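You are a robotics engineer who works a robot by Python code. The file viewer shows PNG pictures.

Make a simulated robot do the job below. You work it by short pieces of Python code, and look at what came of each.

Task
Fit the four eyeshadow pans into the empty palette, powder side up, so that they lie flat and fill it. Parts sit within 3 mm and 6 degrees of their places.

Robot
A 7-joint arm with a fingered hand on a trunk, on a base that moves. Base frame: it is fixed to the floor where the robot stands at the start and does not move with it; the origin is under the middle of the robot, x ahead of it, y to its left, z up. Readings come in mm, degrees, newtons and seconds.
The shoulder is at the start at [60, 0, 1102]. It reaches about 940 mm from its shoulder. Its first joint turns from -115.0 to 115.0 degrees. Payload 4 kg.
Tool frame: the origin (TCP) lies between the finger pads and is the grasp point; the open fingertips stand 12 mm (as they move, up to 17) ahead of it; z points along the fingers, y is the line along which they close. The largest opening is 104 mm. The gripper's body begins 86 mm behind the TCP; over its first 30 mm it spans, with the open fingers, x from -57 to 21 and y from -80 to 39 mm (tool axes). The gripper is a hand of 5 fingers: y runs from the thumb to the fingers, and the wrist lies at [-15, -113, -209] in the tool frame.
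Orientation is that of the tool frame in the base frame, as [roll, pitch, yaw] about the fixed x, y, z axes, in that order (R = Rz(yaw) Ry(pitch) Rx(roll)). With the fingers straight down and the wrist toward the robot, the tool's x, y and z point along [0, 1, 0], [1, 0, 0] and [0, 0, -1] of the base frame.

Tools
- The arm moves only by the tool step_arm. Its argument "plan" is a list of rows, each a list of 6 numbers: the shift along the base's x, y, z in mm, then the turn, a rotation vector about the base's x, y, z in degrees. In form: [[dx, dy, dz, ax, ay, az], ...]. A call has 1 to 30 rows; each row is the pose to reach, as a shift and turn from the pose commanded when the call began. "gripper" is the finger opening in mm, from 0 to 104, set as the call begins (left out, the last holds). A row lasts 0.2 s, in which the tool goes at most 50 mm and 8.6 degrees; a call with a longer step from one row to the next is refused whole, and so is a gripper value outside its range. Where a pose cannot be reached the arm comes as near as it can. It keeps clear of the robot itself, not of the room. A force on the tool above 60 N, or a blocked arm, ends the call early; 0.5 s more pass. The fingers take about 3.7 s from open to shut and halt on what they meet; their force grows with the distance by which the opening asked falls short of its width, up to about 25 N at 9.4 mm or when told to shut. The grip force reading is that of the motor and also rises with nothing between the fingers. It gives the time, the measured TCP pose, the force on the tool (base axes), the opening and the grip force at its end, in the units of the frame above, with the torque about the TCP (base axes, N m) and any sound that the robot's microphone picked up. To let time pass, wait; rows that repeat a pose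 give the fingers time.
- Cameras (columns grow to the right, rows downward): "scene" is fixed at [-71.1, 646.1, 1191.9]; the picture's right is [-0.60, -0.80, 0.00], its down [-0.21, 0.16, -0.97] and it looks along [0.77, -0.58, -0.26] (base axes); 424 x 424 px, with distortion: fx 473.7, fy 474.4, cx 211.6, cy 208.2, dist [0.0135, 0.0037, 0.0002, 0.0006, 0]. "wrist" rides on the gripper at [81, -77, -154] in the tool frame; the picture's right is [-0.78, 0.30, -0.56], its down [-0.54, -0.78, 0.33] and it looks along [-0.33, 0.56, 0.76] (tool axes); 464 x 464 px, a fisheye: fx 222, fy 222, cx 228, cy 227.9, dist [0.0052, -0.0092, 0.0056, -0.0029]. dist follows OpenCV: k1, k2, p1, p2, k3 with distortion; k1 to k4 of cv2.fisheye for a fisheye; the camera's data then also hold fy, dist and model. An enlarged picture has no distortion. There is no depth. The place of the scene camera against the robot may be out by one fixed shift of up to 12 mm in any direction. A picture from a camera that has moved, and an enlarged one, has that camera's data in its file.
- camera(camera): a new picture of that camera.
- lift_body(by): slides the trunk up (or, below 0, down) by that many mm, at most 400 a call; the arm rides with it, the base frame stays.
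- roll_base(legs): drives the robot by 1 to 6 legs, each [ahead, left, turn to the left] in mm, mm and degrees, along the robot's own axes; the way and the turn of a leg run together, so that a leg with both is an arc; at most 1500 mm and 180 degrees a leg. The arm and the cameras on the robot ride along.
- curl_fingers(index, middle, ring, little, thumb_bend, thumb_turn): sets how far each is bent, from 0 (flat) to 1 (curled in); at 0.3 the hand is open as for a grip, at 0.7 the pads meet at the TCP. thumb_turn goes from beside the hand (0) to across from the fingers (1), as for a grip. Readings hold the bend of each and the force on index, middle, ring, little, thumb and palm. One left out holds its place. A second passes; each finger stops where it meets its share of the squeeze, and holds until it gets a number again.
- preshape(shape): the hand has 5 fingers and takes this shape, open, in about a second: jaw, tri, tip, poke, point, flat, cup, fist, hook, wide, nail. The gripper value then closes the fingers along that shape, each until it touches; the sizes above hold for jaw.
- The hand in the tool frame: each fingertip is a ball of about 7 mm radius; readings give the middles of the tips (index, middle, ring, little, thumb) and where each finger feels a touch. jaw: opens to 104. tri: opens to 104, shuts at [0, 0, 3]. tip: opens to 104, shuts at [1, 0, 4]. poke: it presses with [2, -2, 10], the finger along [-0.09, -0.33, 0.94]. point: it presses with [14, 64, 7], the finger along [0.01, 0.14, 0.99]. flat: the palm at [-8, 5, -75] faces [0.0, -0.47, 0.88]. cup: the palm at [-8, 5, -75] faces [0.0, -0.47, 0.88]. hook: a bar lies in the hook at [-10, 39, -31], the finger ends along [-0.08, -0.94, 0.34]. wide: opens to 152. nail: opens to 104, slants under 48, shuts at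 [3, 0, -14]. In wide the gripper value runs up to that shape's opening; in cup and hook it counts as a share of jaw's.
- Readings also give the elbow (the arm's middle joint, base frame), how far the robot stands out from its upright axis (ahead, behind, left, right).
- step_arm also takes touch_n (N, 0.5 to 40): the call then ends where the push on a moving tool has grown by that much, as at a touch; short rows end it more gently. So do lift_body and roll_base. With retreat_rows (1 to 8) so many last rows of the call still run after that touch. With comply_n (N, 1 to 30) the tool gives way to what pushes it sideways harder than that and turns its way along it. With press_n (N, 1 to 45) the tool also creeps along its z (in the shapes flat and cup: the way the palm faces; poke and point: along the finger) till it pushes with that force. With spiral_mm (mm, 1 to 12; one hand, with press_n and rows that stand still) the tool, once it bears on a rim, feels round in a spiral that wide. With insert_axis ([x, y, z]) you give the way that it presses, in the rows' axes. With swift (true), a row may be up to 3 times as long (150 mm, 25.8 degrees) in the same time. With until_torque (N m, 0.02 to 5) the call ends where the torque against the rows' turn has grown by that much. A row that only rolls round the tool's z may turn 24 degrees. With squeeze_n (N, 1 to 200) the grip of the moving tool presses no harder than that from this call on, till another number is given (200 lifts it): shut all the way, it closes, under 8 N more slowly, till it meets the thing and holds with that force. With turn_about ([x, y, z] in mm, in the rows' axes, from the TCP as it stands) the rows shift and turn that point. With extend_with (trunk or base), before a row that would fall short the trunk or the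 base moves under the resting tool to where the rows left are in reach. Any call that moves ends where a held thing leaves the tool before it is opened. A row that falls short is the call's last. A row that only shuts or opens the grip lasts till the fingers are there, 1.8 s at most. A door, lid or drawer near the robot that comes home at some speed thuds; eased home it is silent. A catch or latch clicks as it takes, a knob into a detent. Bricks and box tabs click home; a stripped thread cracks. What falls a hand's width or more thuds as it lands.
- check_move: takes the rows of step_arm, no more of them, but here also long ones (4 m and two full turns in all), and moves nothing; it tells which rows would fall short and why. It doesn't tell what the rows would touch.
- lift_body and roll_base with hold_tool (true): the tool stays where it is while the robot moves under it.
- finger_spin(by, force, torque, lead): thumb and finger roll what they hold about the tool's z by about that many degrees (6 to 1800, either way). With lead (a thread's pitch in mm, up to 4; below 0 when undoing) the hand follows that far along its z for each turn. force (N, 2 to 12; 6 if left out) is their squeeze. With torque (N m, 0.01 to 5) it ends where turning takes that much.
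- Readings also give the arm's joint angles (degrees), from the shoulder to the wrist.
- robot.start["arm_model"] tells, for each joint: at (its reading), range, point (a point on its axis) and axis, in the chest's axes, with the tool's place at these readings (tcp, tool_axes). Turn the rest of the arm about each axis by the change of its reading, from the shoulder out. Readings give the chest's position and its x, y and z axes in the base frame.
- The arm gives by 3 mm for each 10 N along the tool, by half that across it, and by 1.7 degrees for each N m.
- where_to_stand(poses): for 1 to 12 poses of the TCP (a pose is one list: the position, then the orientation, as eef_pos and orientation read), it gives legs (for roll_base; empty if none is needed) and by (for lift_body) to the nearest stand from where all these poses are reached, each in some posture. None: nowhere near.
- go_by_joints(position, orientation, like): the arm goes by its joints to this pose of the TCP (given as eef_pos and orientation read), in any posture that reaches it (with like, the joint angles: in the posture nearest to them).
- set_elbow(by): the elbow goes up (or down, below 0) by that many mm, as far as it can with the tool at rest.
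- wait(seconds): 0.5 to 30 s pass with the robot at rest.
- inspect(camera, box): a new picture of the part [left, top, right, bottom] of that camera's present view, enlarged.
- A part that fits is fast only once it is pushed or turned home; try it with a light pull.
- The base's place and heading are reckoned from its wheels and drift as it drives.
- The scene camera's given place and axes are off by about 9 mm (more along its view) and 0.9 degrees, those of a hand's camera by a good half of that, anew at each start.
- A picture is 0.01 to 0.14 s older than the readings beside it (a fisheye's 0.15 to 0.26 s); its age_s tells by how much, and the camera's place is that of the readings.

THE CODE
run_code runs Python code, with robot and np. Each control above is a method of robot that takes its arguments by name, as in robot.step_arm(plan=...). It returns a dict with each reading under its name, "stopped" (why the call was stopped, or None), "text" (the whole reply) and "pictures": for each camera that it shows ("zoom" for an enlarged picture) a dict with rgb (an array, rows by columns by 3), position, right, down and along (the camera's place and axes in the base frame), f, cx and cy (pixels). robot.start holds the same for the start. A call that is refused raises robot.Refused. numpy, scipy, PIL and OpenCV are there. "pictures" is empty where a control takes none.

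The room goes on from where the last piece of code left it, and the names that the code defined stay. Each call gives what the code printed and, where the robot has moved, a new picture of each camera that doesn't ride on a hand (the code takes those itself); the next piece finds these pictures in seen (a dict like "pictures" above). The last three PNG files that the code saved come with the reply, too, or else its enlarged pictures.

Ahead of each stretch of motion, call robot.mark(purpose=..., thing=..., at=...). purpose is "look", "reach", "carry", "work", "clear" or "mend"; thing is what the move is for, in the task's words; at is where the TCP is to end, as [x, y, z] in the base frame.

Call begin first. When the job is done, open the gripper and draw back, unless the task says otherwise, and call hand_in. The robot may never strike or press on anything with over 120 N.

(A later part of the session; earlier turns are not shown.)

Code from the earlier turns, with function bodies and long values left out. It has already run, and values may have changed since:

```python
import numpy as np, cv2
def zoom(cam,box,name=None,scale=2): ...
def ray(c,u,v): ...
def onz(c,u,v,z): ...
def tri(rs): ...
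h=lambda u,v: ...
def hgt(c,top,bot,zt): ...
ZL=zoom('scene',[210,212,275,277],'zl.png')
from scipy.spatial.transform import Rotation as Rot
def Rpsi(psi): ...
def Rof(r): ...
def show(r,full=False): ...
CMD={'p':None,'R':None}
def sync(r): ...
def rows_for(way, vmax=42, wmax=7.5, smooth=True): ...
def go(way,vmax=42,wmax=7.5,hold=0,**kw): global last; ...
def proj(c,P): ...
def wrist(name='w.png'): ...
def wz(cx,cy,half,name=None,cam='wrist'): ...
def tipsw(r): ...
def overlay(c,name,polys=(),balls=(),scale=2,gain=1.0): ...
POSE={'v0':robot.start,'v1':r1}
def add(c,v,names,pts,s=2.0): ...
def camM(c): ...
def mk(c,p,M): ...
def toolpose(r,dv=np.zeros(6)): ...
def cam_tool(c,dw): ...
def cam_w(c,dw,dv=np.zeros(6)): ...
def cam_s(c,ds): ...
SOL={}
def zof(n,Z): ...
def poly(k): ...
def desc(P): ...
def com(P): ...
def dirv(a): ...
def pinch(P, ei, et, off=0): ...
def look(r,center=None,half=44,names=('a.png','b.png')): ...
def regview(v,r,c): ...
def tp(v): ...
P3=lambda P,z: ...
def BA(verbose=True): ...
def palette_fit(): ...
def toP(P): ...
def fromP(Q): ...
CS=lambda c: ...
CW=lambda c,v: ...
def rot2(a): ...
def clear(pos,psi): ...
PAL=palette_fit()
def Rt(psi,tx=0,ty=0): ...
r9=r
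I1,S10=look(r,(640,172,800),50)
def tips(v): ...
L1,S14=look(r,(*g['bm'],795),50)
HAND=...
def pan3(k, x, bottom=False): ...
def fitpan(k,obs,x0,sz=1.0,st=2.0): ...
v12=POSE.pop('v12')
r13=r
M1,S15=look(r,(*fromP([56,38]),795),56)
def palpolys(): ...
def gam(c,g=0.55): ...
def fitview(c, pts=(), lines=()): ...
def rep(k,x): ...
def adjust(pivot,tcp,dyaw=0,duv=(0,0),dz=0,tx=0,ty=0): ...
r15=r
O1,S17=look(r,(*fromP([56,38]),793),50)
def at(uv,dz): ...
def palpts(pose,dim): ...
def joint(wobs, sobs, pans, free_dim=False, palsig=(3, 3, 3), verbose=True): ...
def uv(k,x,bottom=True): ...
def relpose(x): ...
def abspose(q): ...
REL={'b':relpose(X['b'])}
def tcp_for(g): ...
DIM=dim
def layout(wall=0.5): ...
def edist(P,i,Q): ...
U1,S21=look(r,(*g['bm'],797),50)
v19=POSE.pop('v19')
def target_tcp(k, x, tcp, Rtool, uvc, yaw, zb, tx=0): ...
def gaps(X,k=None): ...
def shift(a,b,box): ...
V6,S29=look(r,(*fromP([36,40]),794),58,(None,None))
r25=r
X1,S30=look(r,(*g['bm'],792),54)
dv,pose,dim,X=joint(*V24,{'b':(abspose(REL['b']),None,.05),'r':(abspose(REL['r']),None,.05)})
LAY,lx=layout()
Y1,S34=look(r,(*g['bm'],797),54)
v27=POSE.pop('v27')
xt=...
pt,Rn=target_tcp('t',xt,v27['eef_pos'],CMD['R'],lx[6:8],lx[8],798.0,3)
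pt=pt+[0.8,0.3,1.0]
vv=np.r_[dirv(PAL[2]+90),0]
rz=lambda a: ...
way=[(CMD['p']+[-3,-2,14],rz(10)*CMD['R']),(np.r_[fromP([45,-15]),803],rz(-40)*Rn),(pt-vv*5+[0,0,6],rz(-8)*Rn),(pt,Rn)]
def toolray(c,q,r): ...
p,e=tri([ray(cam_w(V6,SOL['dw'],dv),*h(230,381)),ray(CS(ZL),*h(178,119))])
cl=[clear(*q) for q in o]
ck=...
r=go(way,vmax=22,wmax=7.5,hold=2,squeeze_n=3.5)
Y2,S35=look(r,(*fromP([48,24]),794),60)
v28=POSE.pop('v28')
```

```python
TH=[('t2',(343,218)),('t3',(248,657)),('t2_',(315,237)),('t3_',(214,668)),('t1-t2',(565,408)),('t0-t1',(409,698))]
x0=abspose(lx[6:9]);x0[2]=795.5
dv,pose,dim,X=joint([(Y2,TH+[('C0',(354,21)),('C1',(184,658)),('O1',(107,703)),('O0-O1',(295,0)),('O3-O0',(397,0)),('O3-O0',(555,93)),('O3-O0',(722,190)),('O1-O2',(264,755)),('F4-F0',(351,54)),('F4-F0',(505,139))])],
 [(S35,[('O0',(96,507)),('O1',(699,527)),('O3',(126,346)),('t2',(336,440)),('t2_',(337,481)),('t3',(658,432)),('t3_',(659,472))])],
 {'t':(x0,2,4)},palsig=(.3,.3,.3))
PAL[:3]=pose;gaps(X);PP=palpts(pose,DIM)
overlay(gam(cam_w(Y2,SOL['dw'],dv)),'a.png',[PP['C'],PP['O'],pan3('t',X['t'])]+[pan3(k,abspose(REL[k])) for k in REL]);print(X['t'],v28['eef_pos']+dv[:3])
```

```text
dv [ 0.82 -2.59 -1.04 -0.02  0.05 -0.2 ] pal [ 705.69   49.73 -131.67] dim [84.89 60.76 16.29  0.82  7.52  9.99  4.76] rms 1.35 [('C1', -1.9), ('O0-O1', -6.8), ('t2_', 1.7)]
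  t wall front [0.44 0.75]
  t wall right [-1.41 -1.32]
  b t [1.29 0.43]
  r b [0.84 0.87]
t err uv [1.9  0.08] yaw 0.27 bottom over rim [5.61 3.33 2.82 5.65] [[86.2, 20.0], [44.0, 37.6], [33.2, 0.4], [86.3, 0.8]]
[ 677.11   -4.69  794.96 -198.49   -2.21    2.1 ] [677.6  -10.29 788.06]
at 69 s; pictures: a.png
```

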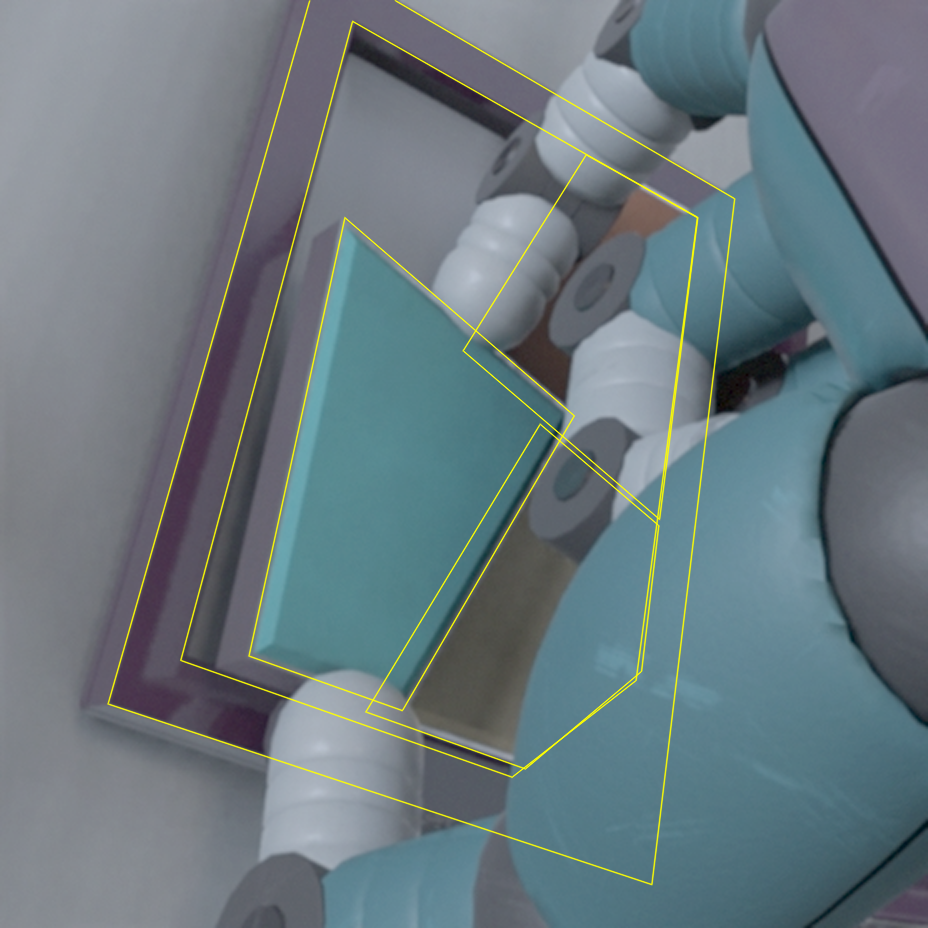

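```python
xt1=X['t'];tcp=v28['eef_pos']+dv[:3]
pn,Rn=adjust(xt1[:3],tcp,0.1,(-1.8,0.2),-0.3)
r=go([(pn,Rn)],hold=2);show(r);r29=r
bw=proj(cam_w(wrist(None),SOL['dw']),[*fromP([48,24]),794])[0]
def same(c0,cam,half):
    # same crop as an earlier zoom
    ref=wrist(None) if cam=='wrist' else robot.start['pictures']['scene'];n=c0['rgb'].shape[0]/2
    d=np.array([(n-c0['cx'])/c0['f'],(n-c0['cy'])/c0['f'],1]);q=proj(ref,ref['position']+camM(ref)@d*100)[0];best=None
    for dx in(0,-1,1):
        for dy in(0,-1,1):
            z=wz(round(q[0])+dx,round(q[1])+dy,half,None,cam);e=abs(z['cx']-c0['cx'])+abs(z['cy']-c0['cy'])
            if e<.3: return z
            if best is None or e<best[0]: best=(e,z)
    print('crop differs',best[0]);return best[1]
Y3=same(Y2,'wrist',60);S36=same(S35,'scene',32);regview('v29',r,Y3);v29=POSE.pop('v29');overlay(gam(Y3,.65),'a.png');overlay(gam(S36,.7),'b.png')
sa,sb=shift(S35,S36,(320,410,420,490)),shift(S35,S36,(600,400,670,478));wa,wb=shift(Y2,Y3,(320,4,420,90)),shift(Y2,Y3,(70,620,200,740));print(sa,sb,wa,wb,shift(Y2,Y3,(230,600,330,680)),shift(Y2,Y3,(325,225,400,320)))
```

```text
{'stopped': None, 'time': 69.5, 'eef_pos': [679.4, -5.8, 788.9], 'orientation': [-177.0, 0.1, 130.5], 'force': [0.3, -0.2, 0.3], 'finger_gap': 43.3, 'grip_force': 4.0, 'finger forces': [4.0, 0.0, 0.1, 0.0, 3.9, 0.0], 'fingertips': [[0.7, 29.8, -14.1], [-9.1, -2.1, -54.7], [-25.1, -4.9, -63.5], [-35.6, -5.9, -67.4], [1.3, -29.1, -14.5]], 'joint angles': [49.0, 74.4, 56.5, 94.0, -67.1, 22.9, -10.4]}
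crop differs 7.699999999999989
[-11.43  -0.05] [-11.27  -0.25] [-0.26  1.44] [-2.98  4.79] [  0.38 -16.1 ] [  0.11 -15.51]
at 70 s; pictures: scene, a.png, b.png
```

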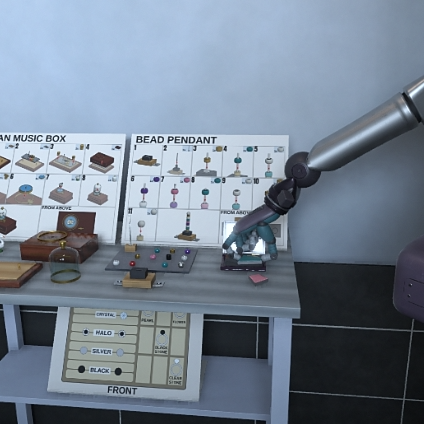

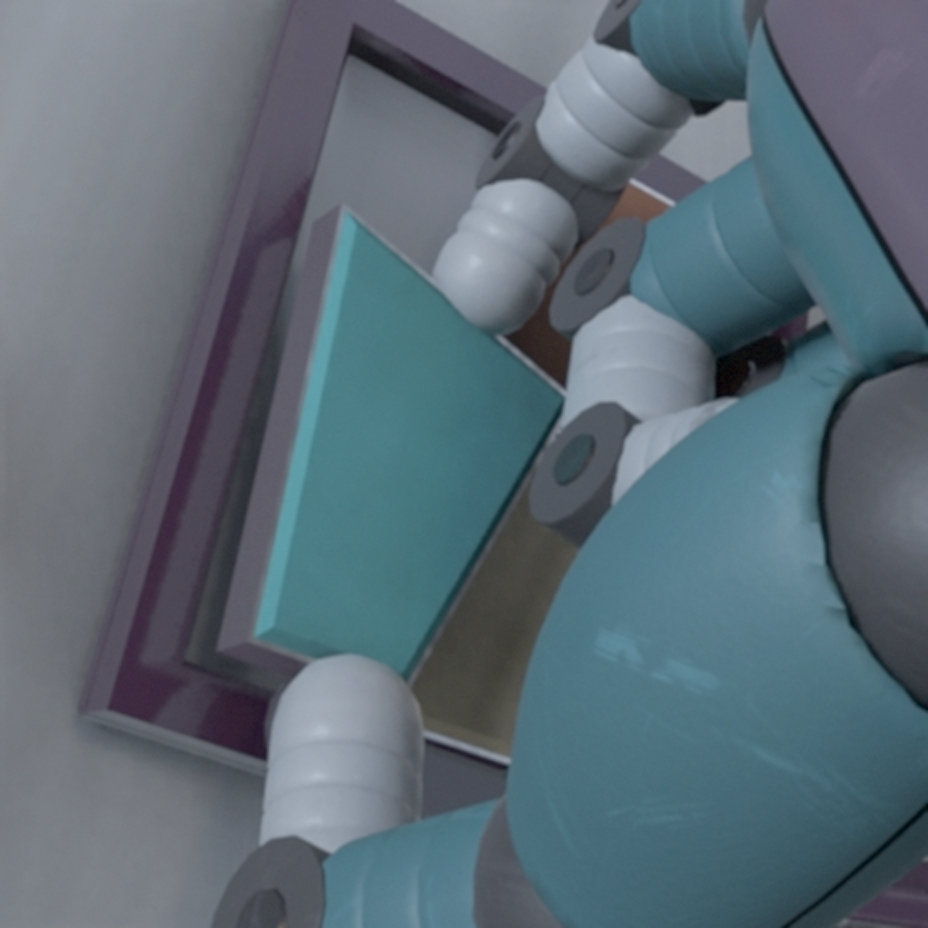

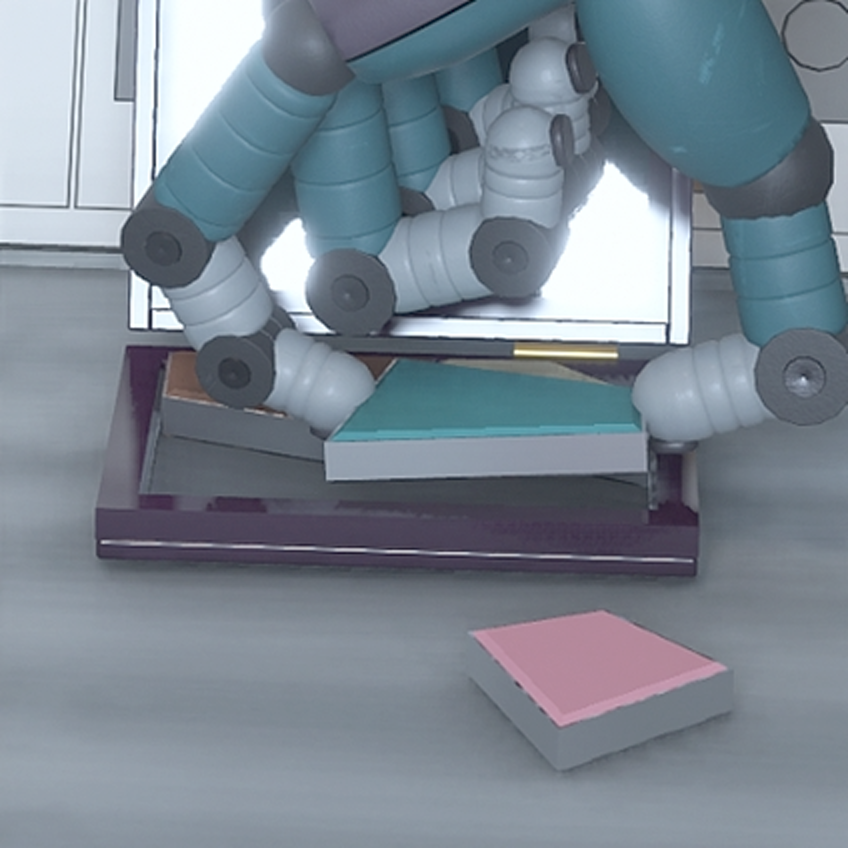

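```python
pn,Rn=adjust(xt1[:3],tcp,0,(0.1,0.25),-4.7)
r=go([(pn,Rn)],vmax=2,hold=2,squeeze_n=2);show(r);r30=r
Y4,S37=look(r,(*fromP([48,24]),792),60,(None,None));regview('v30',r,Y4);v30=POSE.pop('v30');print(v30);overlay(gam(Y4,.65),'a.png');overlay(gam(S37,.7),'b.png')
```

```text
{'stopped': None, 'time': 70.8, 'eef_pos': [678.8, -7.5, 785.0], 'orientation': [-177.2, 0.1, 130.3], 'force': [-0.6, 0.2, 3.5], 'finger_gap': 43.1, 'grip_force': 1.6, 'finger forces': [8.1, 0.1, 0.0, 0.0, 3.5, 0.1], 'fingertips': [[0.9, 29.7, -15.2], [-8.9, -4.5, -52.0], [-25.0, -6.2, -59.8], [-35.9, -6.8, -64.8], [1.3, -30.0, -13.8]], 'joint angles': [49.0, 74.8, 56.2, 93.8, -67.2, 22.4, -10.8]}
{'eef_pos': array([679.31,  -7.6 , 784.49]), 'orientation': array([-177.26,    0.06,  130.15]), 'fingertips': [[0.9, 29.7, -15.2], [-8.9, -4.5, -52.0], [-25.0, -6.2, -59.8], [-35.9, -6.8, -64.8], [1.3, -30.0, -13.8]], 'read': [678.8, -7.5, 785.0], 'cmd': array([680.43,  -8.52, 787.81])}
at 71 s; pictures: scene, a.png, b.png
```

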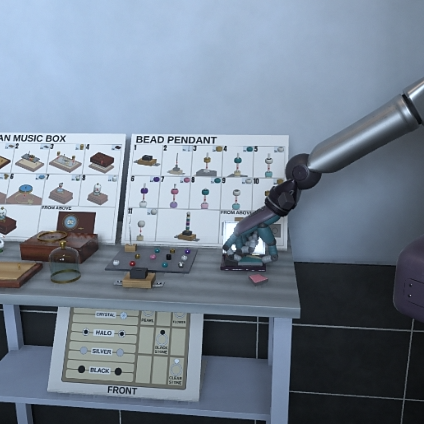

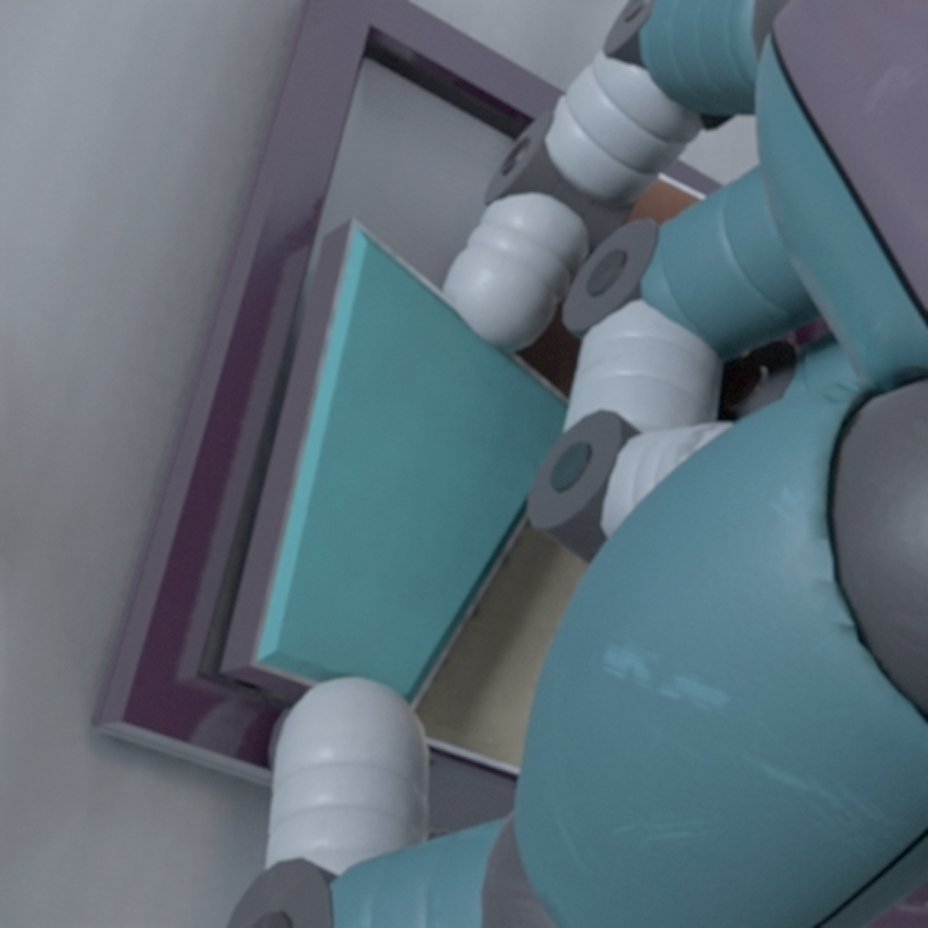

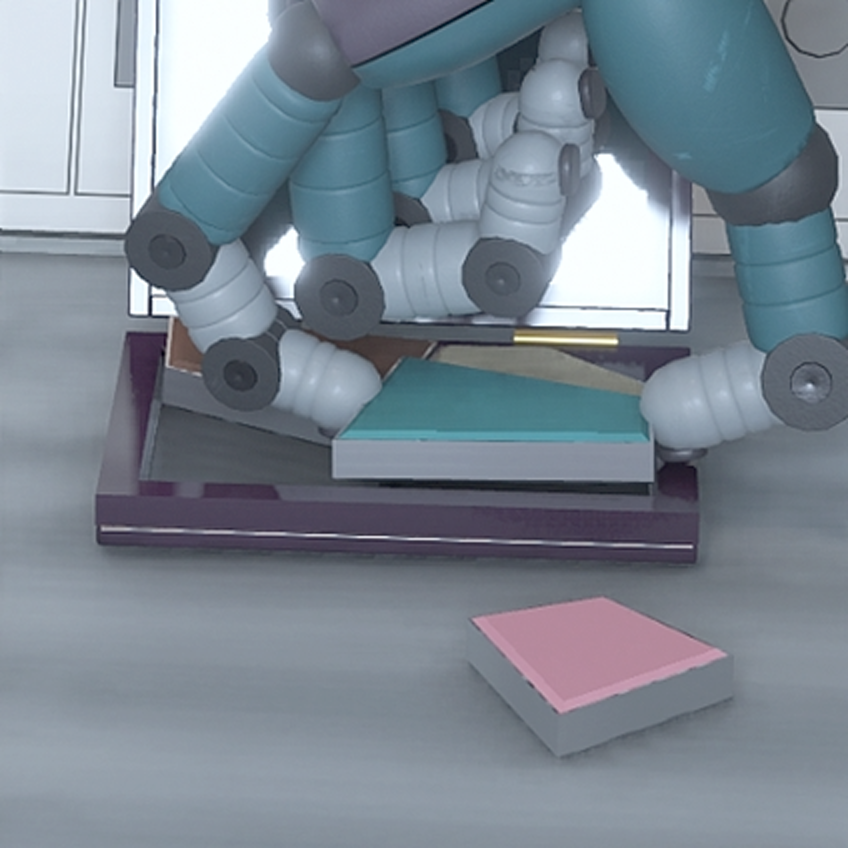

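```python
print(r30['text']);p,M=toolpose(v30,dv*[1,1,0,1,1,1]);print([ (toP(p+M@np.array(t)),(p+M@np.array(t))[2]) for t in (r30['touch'][0],r30['fingertips'][0],[-2.5,26.5,-6.5],[4.3,26.5,-6.5])],uv('r',abspose(REL['r'])))
q=proj(CS(robot.start['pictures']['scene']),[*fromP([26,32]),793])[0];S38=wz(*q,16,None,'scene');overlay(gam(CS(S38),.6),'b.png',[pan3('r',abspose(REL['r']))])
```

```text
time: 70.8
eef_pos: [678.8, -7.5, 785.0]
orientation: [-177.2, 0.1, 130.3]
force: [-0.6, 0.2, 3.5]
mean force: [-0.43, -0.04, 3.65]
wrist_torque: [0.01, -0.1, 0.01]
finger_gap: 43.1
grip_force: 1.6
shape: nail
bend: [0.63, 0.96, 0.98, 0.99, 0.4, 1.0]
finger forces: [8.1, 0.1, 0.0, 0.0, 3.5, 0.1]
fingertips: [[0.9, 29.7, -15.2], [-8.9, -4.5, -52.0], [-25.0, -6.2, -59.8], [-35.9, -6.8, -64.8], [1.3, -30.0, -13.8]]
touch: [[-0.6, 23.9, -10.5], -, -, -, [1.2, -23.8, -12.5]]
joint angles: [49.0, 74.8, 56.2, 93.8, -67.2, 22.4, -10.8]
elbow: [370.2, -253.6, 1195.3]
joints allow a turn about the tool's z of: [0.0, -160.0]
trunk travel left (down, up): [-682.0, 308.0]
robot x, y, heading: [85.9, -1.8, -0.0]
stands out: [651.0, 276.0, 276.0, 339.0]
chest position: [90.4, 1.0, 1103.8]
chest axes: [[1.0, 0.0007, -0.0014], [-0.0007, 1.0, 0.0002], [0.0014, -0.0002, 1.0]]
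[(array([37.71, 24.88]), np.float64(793.8134914205303)), (array([31.54, 24.27]), np.float64(798.2243070661857)), (array([35.61, 27.12]), np.float64(789.6932079879738)), (array([34.62, 20.39]), np.float64(789.6876387389119))] [[37.67 25.07]
 [47.69 60.35]
 [ 0.56 60.02]
 [ 0.71 38.55]]
at 71 s; pictures: b.png
```

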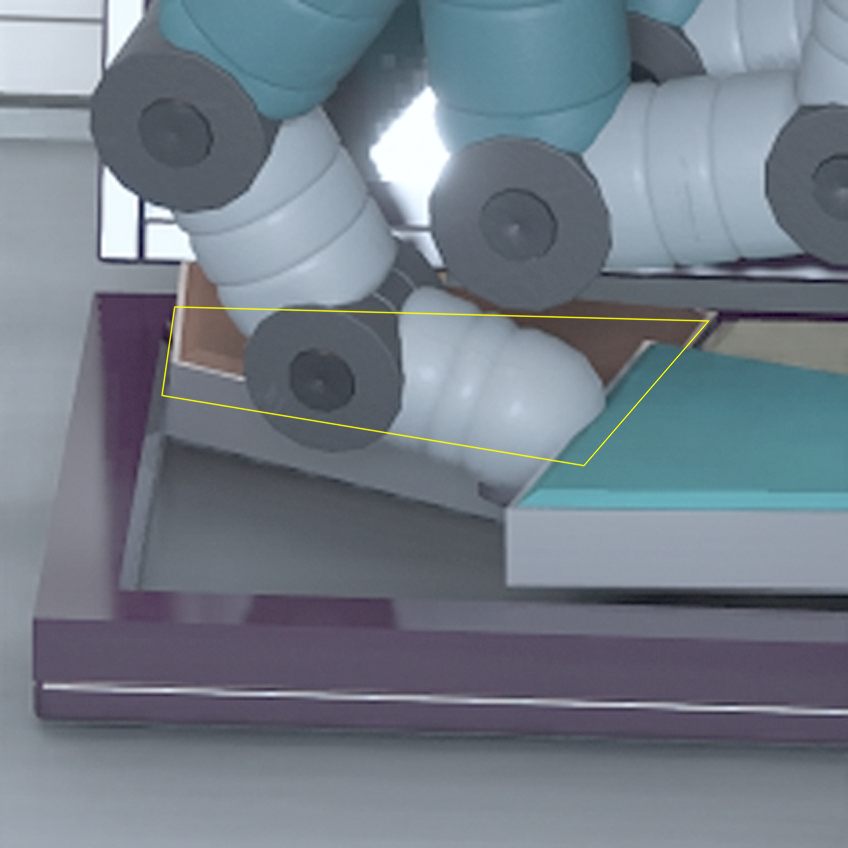

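```python
pn,Rn=adjust(xt1[:3],tcp,0,(-0.1,-0.1),2.15,-5.7)
robot.mark(purpose='mend',thing='teal eyeshadow pan',at=[float(v) for v in pn])
r=go([(pn,Rn)],vmax=2,wmax=2.5,hold=2);show(r);print(r.get('mean force'),r.get('touch'));r31=r
Y5,S39=look(r,(*fromP([48,24]),792),60,(None,None));regview('v31',r,Y5);v31=POSE.pop('v31');print(v31);overlay(gam(Y5,.65),'a.png');overlay(gam(S39,.7),'b.png')
S40=wz(*q,16,None,'scene');overlay(gam(CS(S40),.6),'c.png',[pan3('r',abspose(REL['r']))])
```

```text
{'stopped': None, 'time': 72.1, 'eef_pos': [679.2, -6.5, 784.5], 'orientation': [177.4, 0.5, 130.4], 'force': [-0.4, -0.5, 0.9], 'finger_gap': 43.4, 'grip_force': 2.4, 'finger forces': [2.6, 0.1, 0.1, 0.1, 3.8, 0.0], 'fingertips': [[1.1, 29.0, -13.8], [-8.9, -4.5, -52.0], [-25.0, -6.2, -59.8], [-35.9, -6.8, -64.8], [1.3, -30.0, -13.8]], 'joint angles': [51.8, 76.0, 56.2, 96.1, -68.8, 16.4, -11.7]}
[-0.13, -0.27, 0.85] [[2.2, 24.4, -14.0], None, None, None, [1.0, -22.8, -11.0]]
{'eef_pos': array([678.73,  -7.13, 785.07]), 'orientation': array([177.33,   0.43, 130.16]), 'fingertips': [[1.1, 29.0, -13.8], [-8.9, -4.5, -52.0], [-25.0, -6.2, -59.8], [-35.9, -6.8, -64.8], [1.3, -30.0, -13.8]], 'read': [679.2, -6.5, 784.5], 'cmd': array([680.96,  -7.92, 789.67])}
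at 72 s; pictures: scene, a.png, b.png, c.png
```

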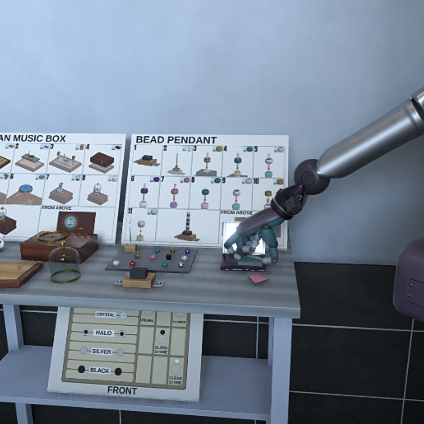

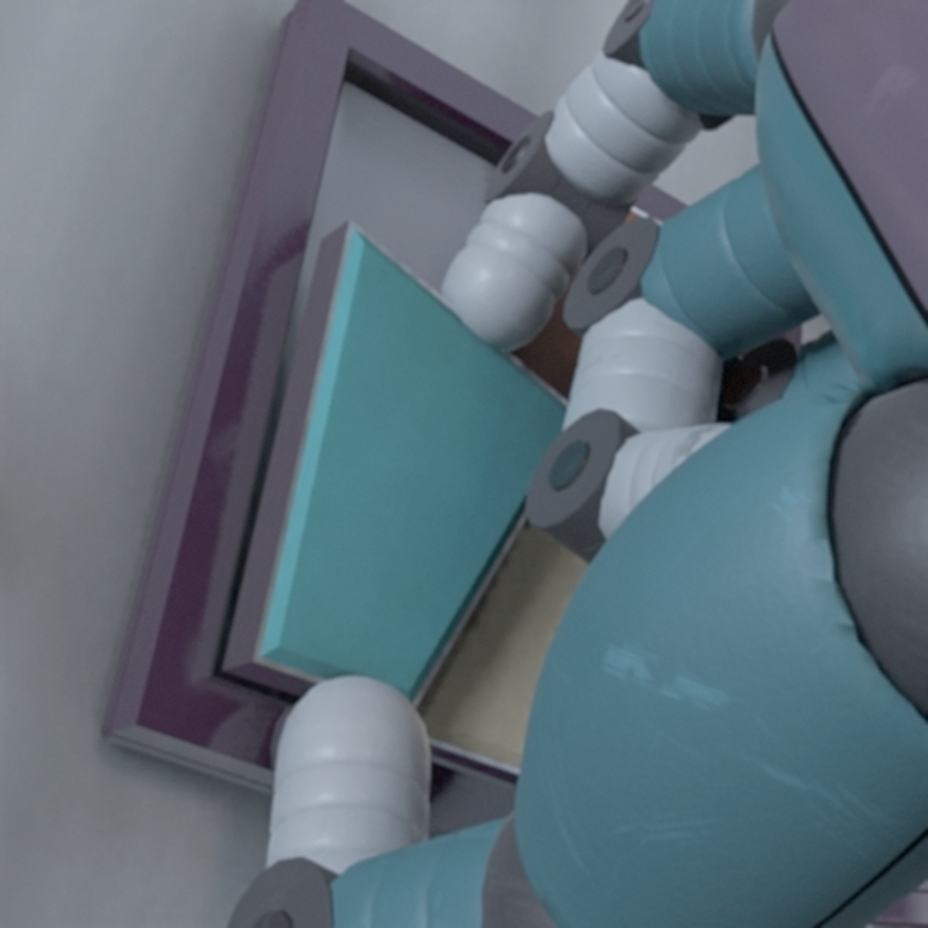

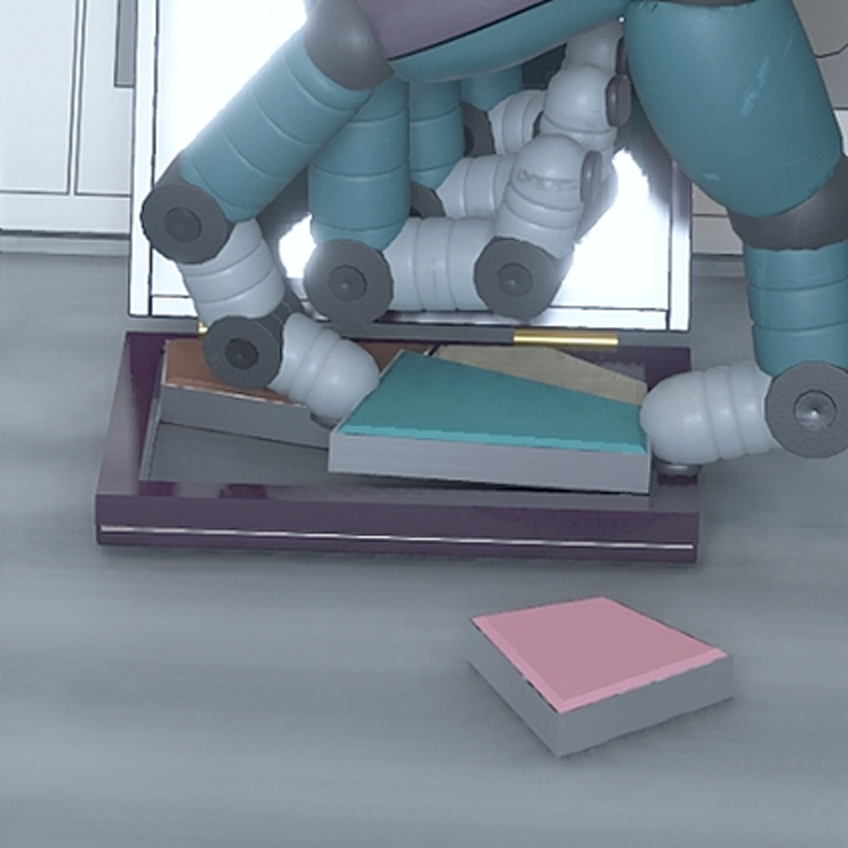

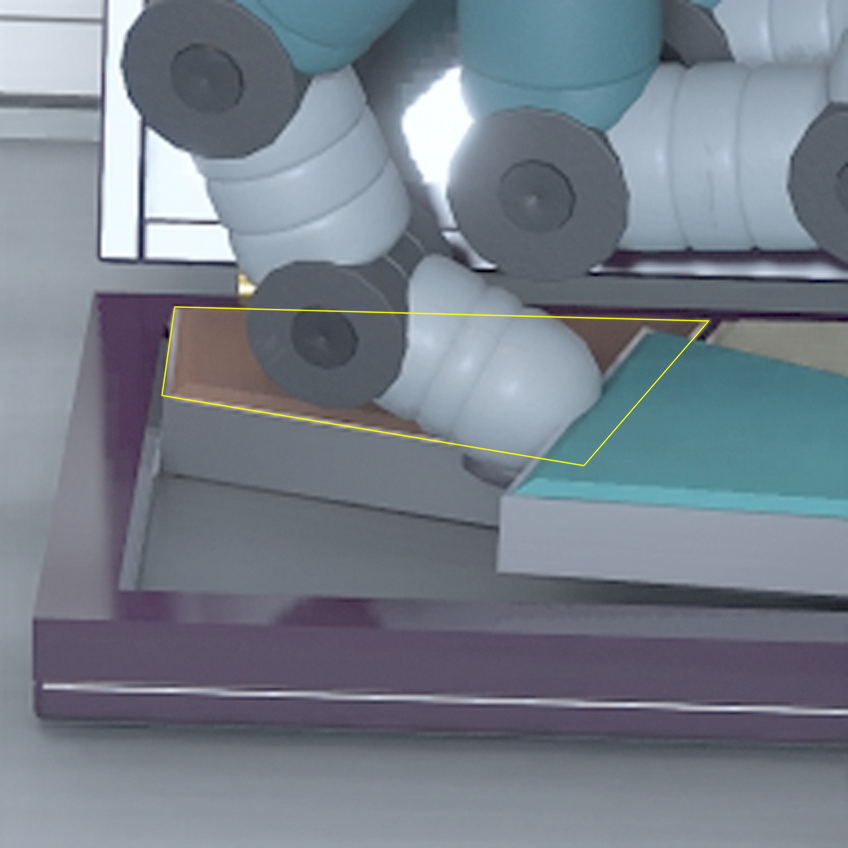

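```python
x0=abspose(lx[6:9]);x0[2]=792
dv,pose,dim,X=joint([(Y5,[('t2',(351,220)),('t3',(252,660)),('t2_',(322,239)),('t3_',(221,671)),('t1-t2',(566,403)),('t0-t1',(413,704)),('C0',(349,45)),('O1',(136,724)),('O3-O0',(343,0)),('O3-O0',(537,116)),('O3-O0',(688,207)),('O1-O2',(272,770)),('F4-F0',(344,80)),('F4-F0',(495,166))])],
 [(S39,[('O0',(96,494)),('O1',(699,514)),('O3',(126,333)),('t2',(330,431)),('t2_',(328,471)),('t3',(651,452)),('t3_',(649,492))])],
 {'t':(x0,2,4)},palsig=(.3,.3,.3))
PAL[:3]=pose;gaps(X);PP=palpts(pose,DIM)
overlay(gam(cam_w(Y5,SOL['dw'],dv)),'a.png',[PP['C'],PP['O'],pan3('t',X['t']),pan3('t',X['t'],True)]+[pan3(k,abspose(REL[k])) for k in REL]);print(X['t'],v31['eef_pos']+dv[:3])
```

```text
dv [ 0.9  -0.65 -0.35 -0.02  0.03 -0.06] pal [ 705.42   49.76 -131.75] dim [84.89 60.76 16.29  0.83  7.52  9.99  4.76] rms 0.43 []
  t wall front [-0.04  0.33]
  t wall right [0.58 0.67]
  b t [2.42 1.62]
  r b [0.84 0.87]
t err uv [-0.1  -0.37] yaw 0.29 bottom over rim [0.72 3.12 2.42 0.11] [[84.2, 19.6], [42.0, 37.1], [31.1, -0.0], [84.3, 0.3]]
[ 677.77   -2.82  792.47 -198.53    0.66   -3.01] [679.63  -7.78 784.72]
at 72 s; pictures: a.png
```

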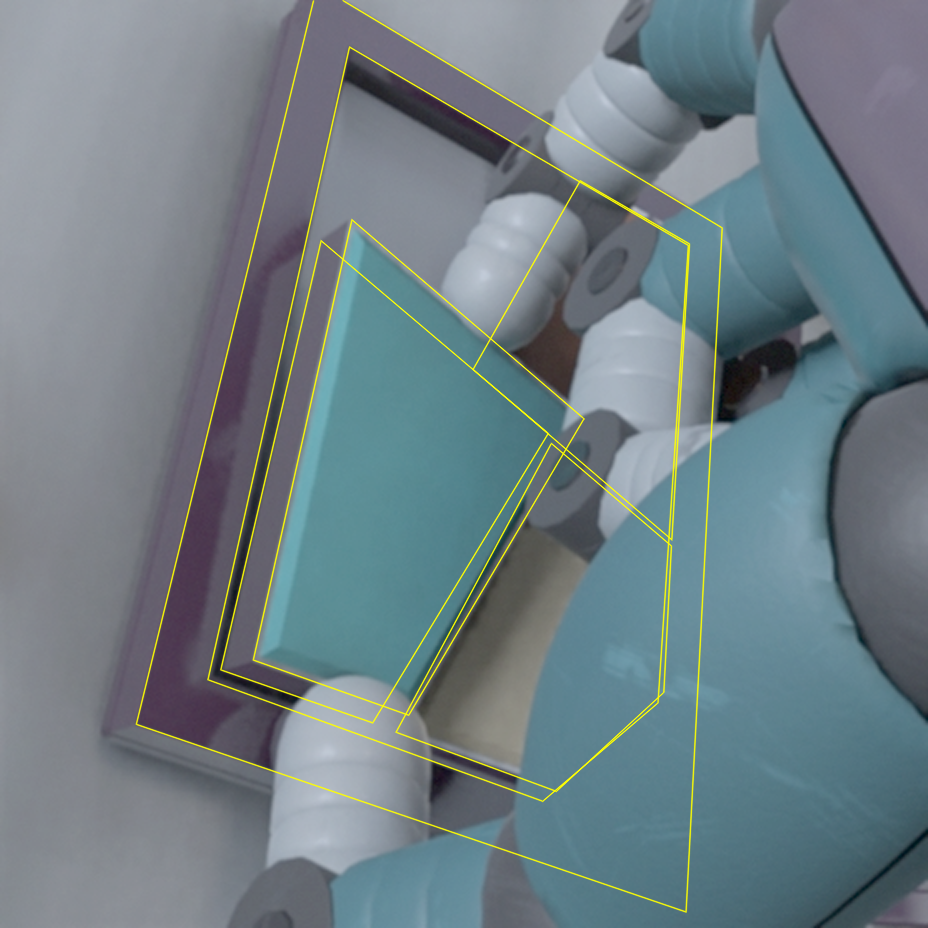

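```python
pn,Rn=adjust(X['t'][:3],v31['eef_pos']+dv[:3],-0.15,(0.1,0.45),0.3)
robot.mark(purpose='carry',thing='teal eyeshadow pan',at=[float(v) for v in pn])
r=go([(pn,Rn)],hold=1);show(r)
S41=wz(*q,16,None,'scene');s=shift(S40,S41,(470,470,600,590));print(s)
assert abs(s[0])<6
robot.mark(purpose='clear',thing='teal eyeshadow pan',at=[float(v) for v in CMD['p']+[0,0,2]])
r=go([(CMD['p']+[0,0,2],None)],vmax=1.5,gripper=51.5);show(r);r32=r
Y6,S42=look(r,(*fromP([48,24]),792),60,(None,None));regview('v32',r,Y6);v32=POSE.pop('v32');overlay(gam(Y6,.65),'a.png');overlay(gam(S42,.7),'b.png')
```

```text
{'stopped': None, 'time': 72.7, 'eef_pos': [679.0, -8.0, 785.7], 'orientation': [177.4, 0.5, 130.4], 'force': [-0.1, -1.4, -0.3], 'finger_gap': 43.4, 'grip_force': 2.3, 'finger forces': [2.6, 0.0, 0.0, 0.0, 2.6, 0.0], 'fingertips': [[1.1, 29.0, -13.8], [-8.9, -4.5, -52.0], [-25.0, -6.2, -59.8], [-35.9, -6.8, -64.8], [1.3, -30.0, -13.8]], 'joint angles': [52.0, 76.1, 56.4, 96.0, -68.7, 16.6, -12.0]}
[ 8.76 -4.85]
Traceback (most recent call last):
  File "code73", line 5, in <module>
    assert abs(s[0])<6
           ^^^^^^^^^^^
AssertionError
at 73 s; pictures: scene, 239_zoom.png
```

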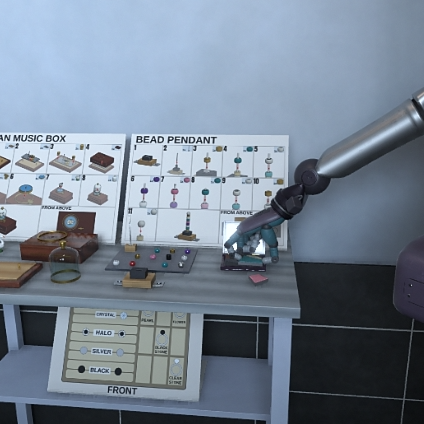

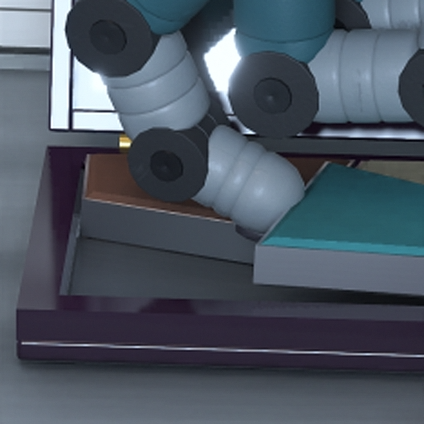

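```python
pn,Rn=adjust(X['t'][:3],v31['eef_pos']+dv[:3],0,(-0.4,0),0)
r=go([(pn,Rn)],hold=1);show(r)
S41=wz(*q,16,None,'scene');s=shift(S40,S41,(470,470,600,590));print(s)
assert -4<s[0]<7
robot.mark(purpose='clear',thing='teal eyeshadow pan',at=[float(v) for v in CMD['p']+[0,0,2]])
r=go([(CMD['p']+[0,0,2],None)],vmax=1.5,gripper=51.5);show(r);r32=r
Y6,S42=look(r,(*fromP([48,24]),792),60,(None,None));regview('v32',r,Y6);v32=POSE.pop('v32');overlay(gam(Y6,.65),'a.png');overlay(gam(S42,.7),'b.png')
```

```text
{'stopped': None, 'time': 73.1, 'eef_pos': [679.0, -8.0, 785.5], 'orientation': [177.4, 0.4, 130.3], 'force': [-0.4, -0.4, 1.9], 'finger_gap': 43.4, 'grip_force': 2.1, 'finger forces': [2.7, 0.0, 0.1, 0.0, 4.1, 0.0], 'fingertips': [[1.1, 29.0, -13.8], [-8.9, -4.5, -52.0], [-25.0, -6.2, -59.8], [-35.9, -6.8, -64.8], [1.3, -30.0, -13.8]], 'joint angles': [52.0, 76.1, 56.3, 96.0, -68.7, 16.5, -12.0]}
[ 8.11 -3.22]
Traceback (most recent call last):
  File "code74", line 4, in <module>
    assert -4<s[0]<7
           ^^^^^^^^^
AssertionError
at 73 s; pictures: scene, 242_zoom.png
```

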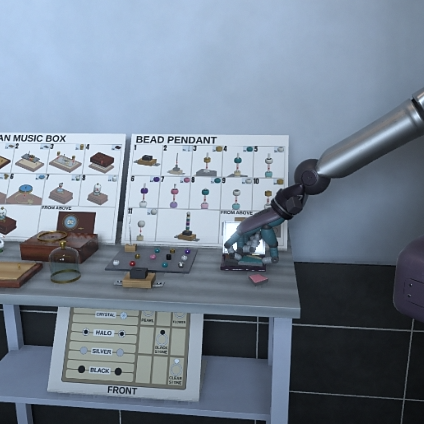

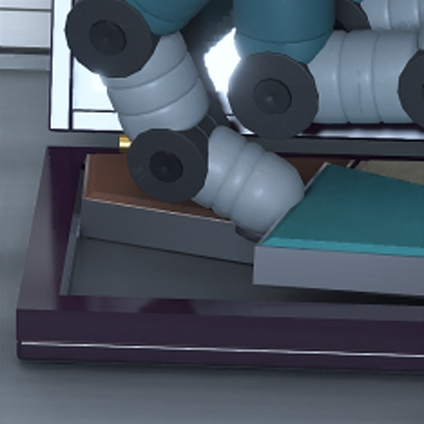

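```python
robot.mark(purpose='clear',thing='teal eyeshadow pan',at=[float(v) for v in CMD['p']+[0,0,2.5]])
r=go([(CMD['p']+[0,0,2.5],None)],vmax=1.5,gripper=51.5);show(r);r32=r
Y6,S42=look(r,(*fromP([48,24]),792),60,(None,None));regview('v32',r,Y6);v32=POSE.pop('v32');overlay(gam(Y6,.65),'a.png');overlay(gam(S42,.7),'b.png')
```

```text
{'stopped': None, 'time': 74.7, 'eef_pos': [681.6, -6.7, 788.6], 'orientation': [177.6, 0.6, 130.4], 'force': [0.3, 0.1, 2.7], 'finger_gap': 51.5, 'grip_force': 0.1, 'finger forces': [0.1, 0.0, 0.0, 0.0, 2.0, 0.1], 'fingertips': [[0.9, 31.5, -11.4], [-8.9, -4.5, -52.0], [-25.0, -6.2, -59.8], [-35.9, -6.8, -64.8], [-0.4, -34.8, -12.5]], 'joint angles': [52.0, 75.8, 56.6, 96.0, -68.4, 16.9, -12.0]}
at 75 s; pictures: scene, a.png, b.png
```

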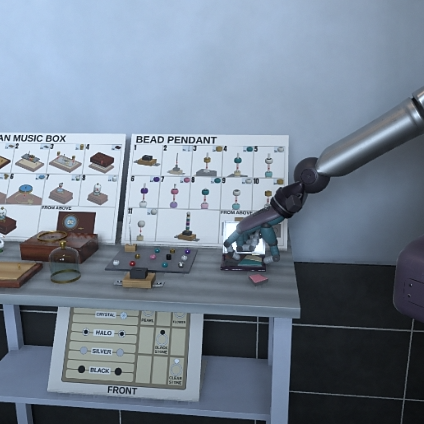

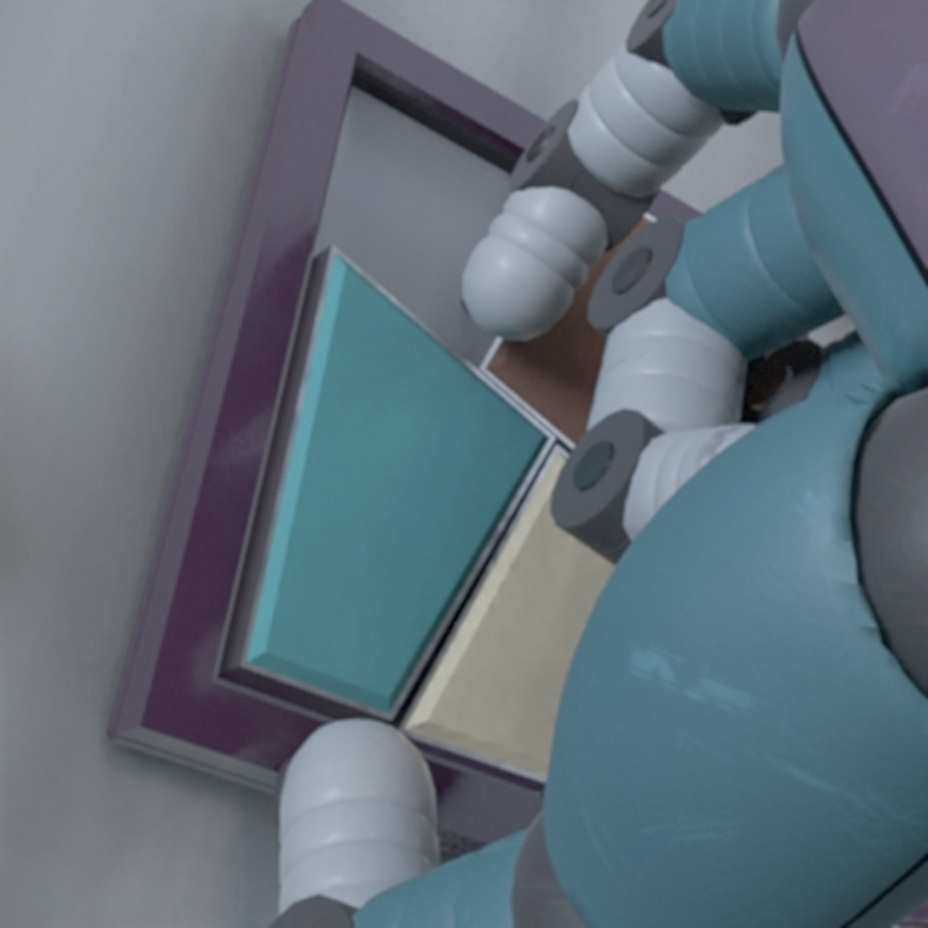

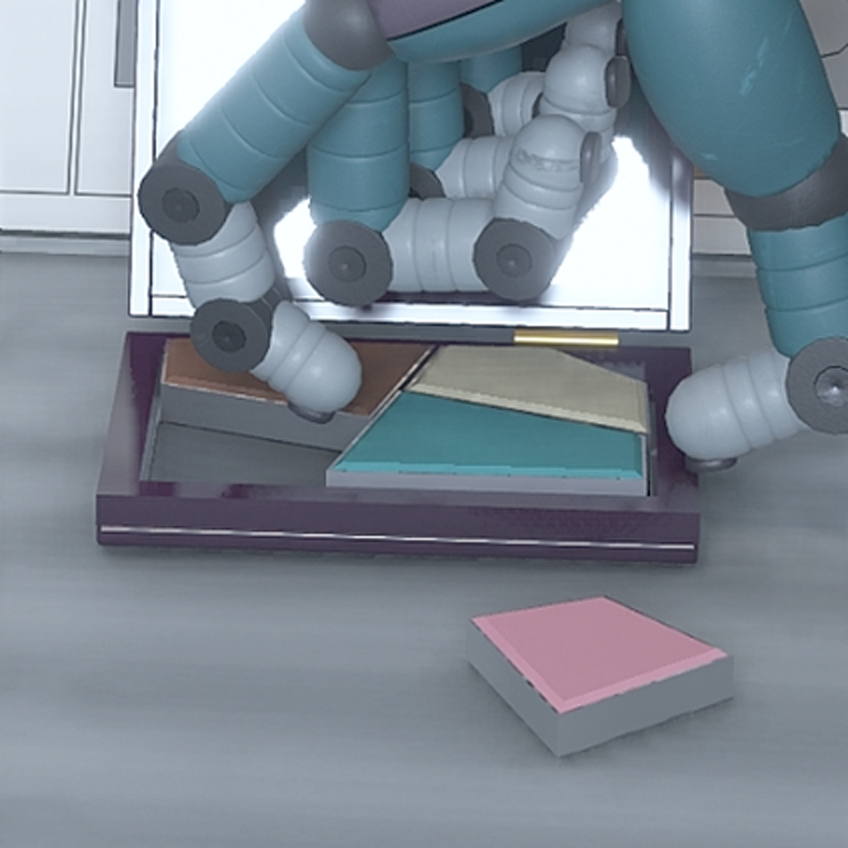

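```python
V32=([(Y6,[('t2',(331,244)),('t3',(239,665)),('t1',(556,437)),('t0',(393,722)),('b0',(558,442)),('b1',(399,731)),('r0',(480,368)),('C0',(358,50)),('O1',(141,725)),('O3-O0',(342,0)),('O3-O0',(549,122)),('O3-O0',(702,213)),('O1-O2',(279,771)),('F4-F0',(354,86)),('F4-F0',(510,174))])],
 [(S42,[('O0',(96,494)),('O1',(699,514)),('O3',(126,333)),('O2',(691,349)),('t2',(327,471)),('t3',(646,480)),('r3',(161,383)),('r3_',(161,421))])])
dv,pose,dim,X=joint(*V32,{'t':(abspose(lx[6:9]),1,2),'b':(abspose(REL['b']),None,.05),'r':(abspose(REL['r']),None,.05)},palsig=(.3,.3,.3))
PAL[:3]=pose;gaps(X);REL['t']=relpose(X['t']);gaps({'p':abspose(lx[9:12])},'p')
p,M=toolpose(v32,dv);t=p+M@np.array(r32['fingertips'][0]);print(toP(t),t[2])
```

```text
dv [ 0.14 -0.25  0.03  0.04 -0.02 -0.06] pal [ 705.26   49.79 -131.84] dim [84.89 60.76 16.29  0.83  7.52  9.99  4.76] rms 0.43 []
  b wall right [0.46 0.49]
  b wall cut [0.01 0.74]
  b wall back [0.29 0.65]
  r wall back [0.76 0.09]
  r wall left [0.76 0.45]
  t wall front [0.7 0.9]
  t wall right [0.91 0.96]
  b t [1.73 0.72]
  r b [0.29 0.83]
t err uv [-0.43  0.28] yaw 0.16 bottom over rim [-4.65 -4.61 -5.1  -4.88] [[83.9, 20.2], [41.7, 37.8], [30.8, 0.7], [84.0, 0.9]]
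b err uv [-0.16  0.22] yaw 1.1 bottom over rim [-5.23 -5.24 -5.24 -5.23 -5.23] [[42.1, 38.5], [84.4, 21.8], [84.4, 44.9], [67.8, 60.5], [48.2, 60.1]]
r err uv [0.09 0.08] yaw -0.79 bottom over rim [-5.23 -5.23 -5.24 -5.23] [[37.1, 24.9], [47.9, 60.0], [0.8, 60.7], [0.5, 39.2]]
  p wall left [0.5  0.54]
  p wall front [0.52 0.46]
  r p [1.23 0.92]
  t p [0.7  0.71]
p err uv [-0.  0.] yaw 0.0 bottom over rim [-5.23 -5.23 -5.23 -5.23] [[0.5, 37.7], [0.5, 0.5], [30.0, 0.5], [36.9, 24.0]]
[29.35 23.34] 799.9357634564456
at 75 s; pictures: none, as the robot has not moved
```

```python
for k in 'br': REL[k]=(REL[k]+relpose(X[k]))/2
g=pinch(poly('p'),2,0,0);print(g);tg=tcp_for(g)
robot.mark(purpose='reach',thing='pink eyeshadow pan',at=[float(tg[0]),float(tg[1]),774])
way=[(CMD['p']+[0,0,6],None),(CMD['p']+[0,0,14]-vv*8,Rt(36,-1)),(np.r_[tg,795.5],Rt(g['psi']))]
r=go(way,vmax=20,gripper=41,hold=2);show(r);r33=r
Z1_,S43=look(r,(*g['bm'],792),50);regview('v33',r,Z1_);v33=POSE.pop('v33');print(v33);overlay(gam(Z1_,.7),'a.png')
```

```text
{'psi': np.float64(-7.600494250460227), 'mid': array([613.56,  32.25]), 'w': np.float64(33.66755159929452), 'info': [(np.float64(14.0), np.float64(24.5)), (np.float64(18.9), np.float64(37.0))], 'bi': array([636.69,  28.19]), 'bt': array([589.07,  34.38]), 'bm': array([612.88,  31.29])}
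{'stopped': None, 'time': 77.7, 'eef_pos': [611.5, 30.9, 791.6], 'orientation': [-179.9, 0.1, 82.5], 'force': [-0.2, -0.1, -0.6], 'finger_gap': 41.3, 'grip_force': 0.1, 'finger forces': [0.0, 0.0, 0.0, 0.0, 0.1, 0.1], 'fingertips': [[1.0, 27.2, -14.2], [-8.0, -4.8, -47.1], [-25.1, -6.9, -55.0], [-36.0, -8.4, -62.3], [0.7, -28.9, -14.6]], 'joint angles': [-18.0, 48.6, -14.8, 117.7, 0.6, -20.8, 18.5]}
{'eef_pos': array([610.65,  30.72, 790.49]), 'orientation': array([-179.89,   -0.11,   82.28]), 'fingertips': [[1.0, 27.2, -14.2], [-8.0, -4.8, -47.1], [-25.1, -6.9, -55.0], [-36.0, -8.4, -62.3], [0.7, -28.9, -14.6]], 'read': [611.5, 30.9, 791.6], 'cmd': array([612.74,  30.2 , 795.5 ])}
at 78 s; pictures: scene, b.png, a.png
```

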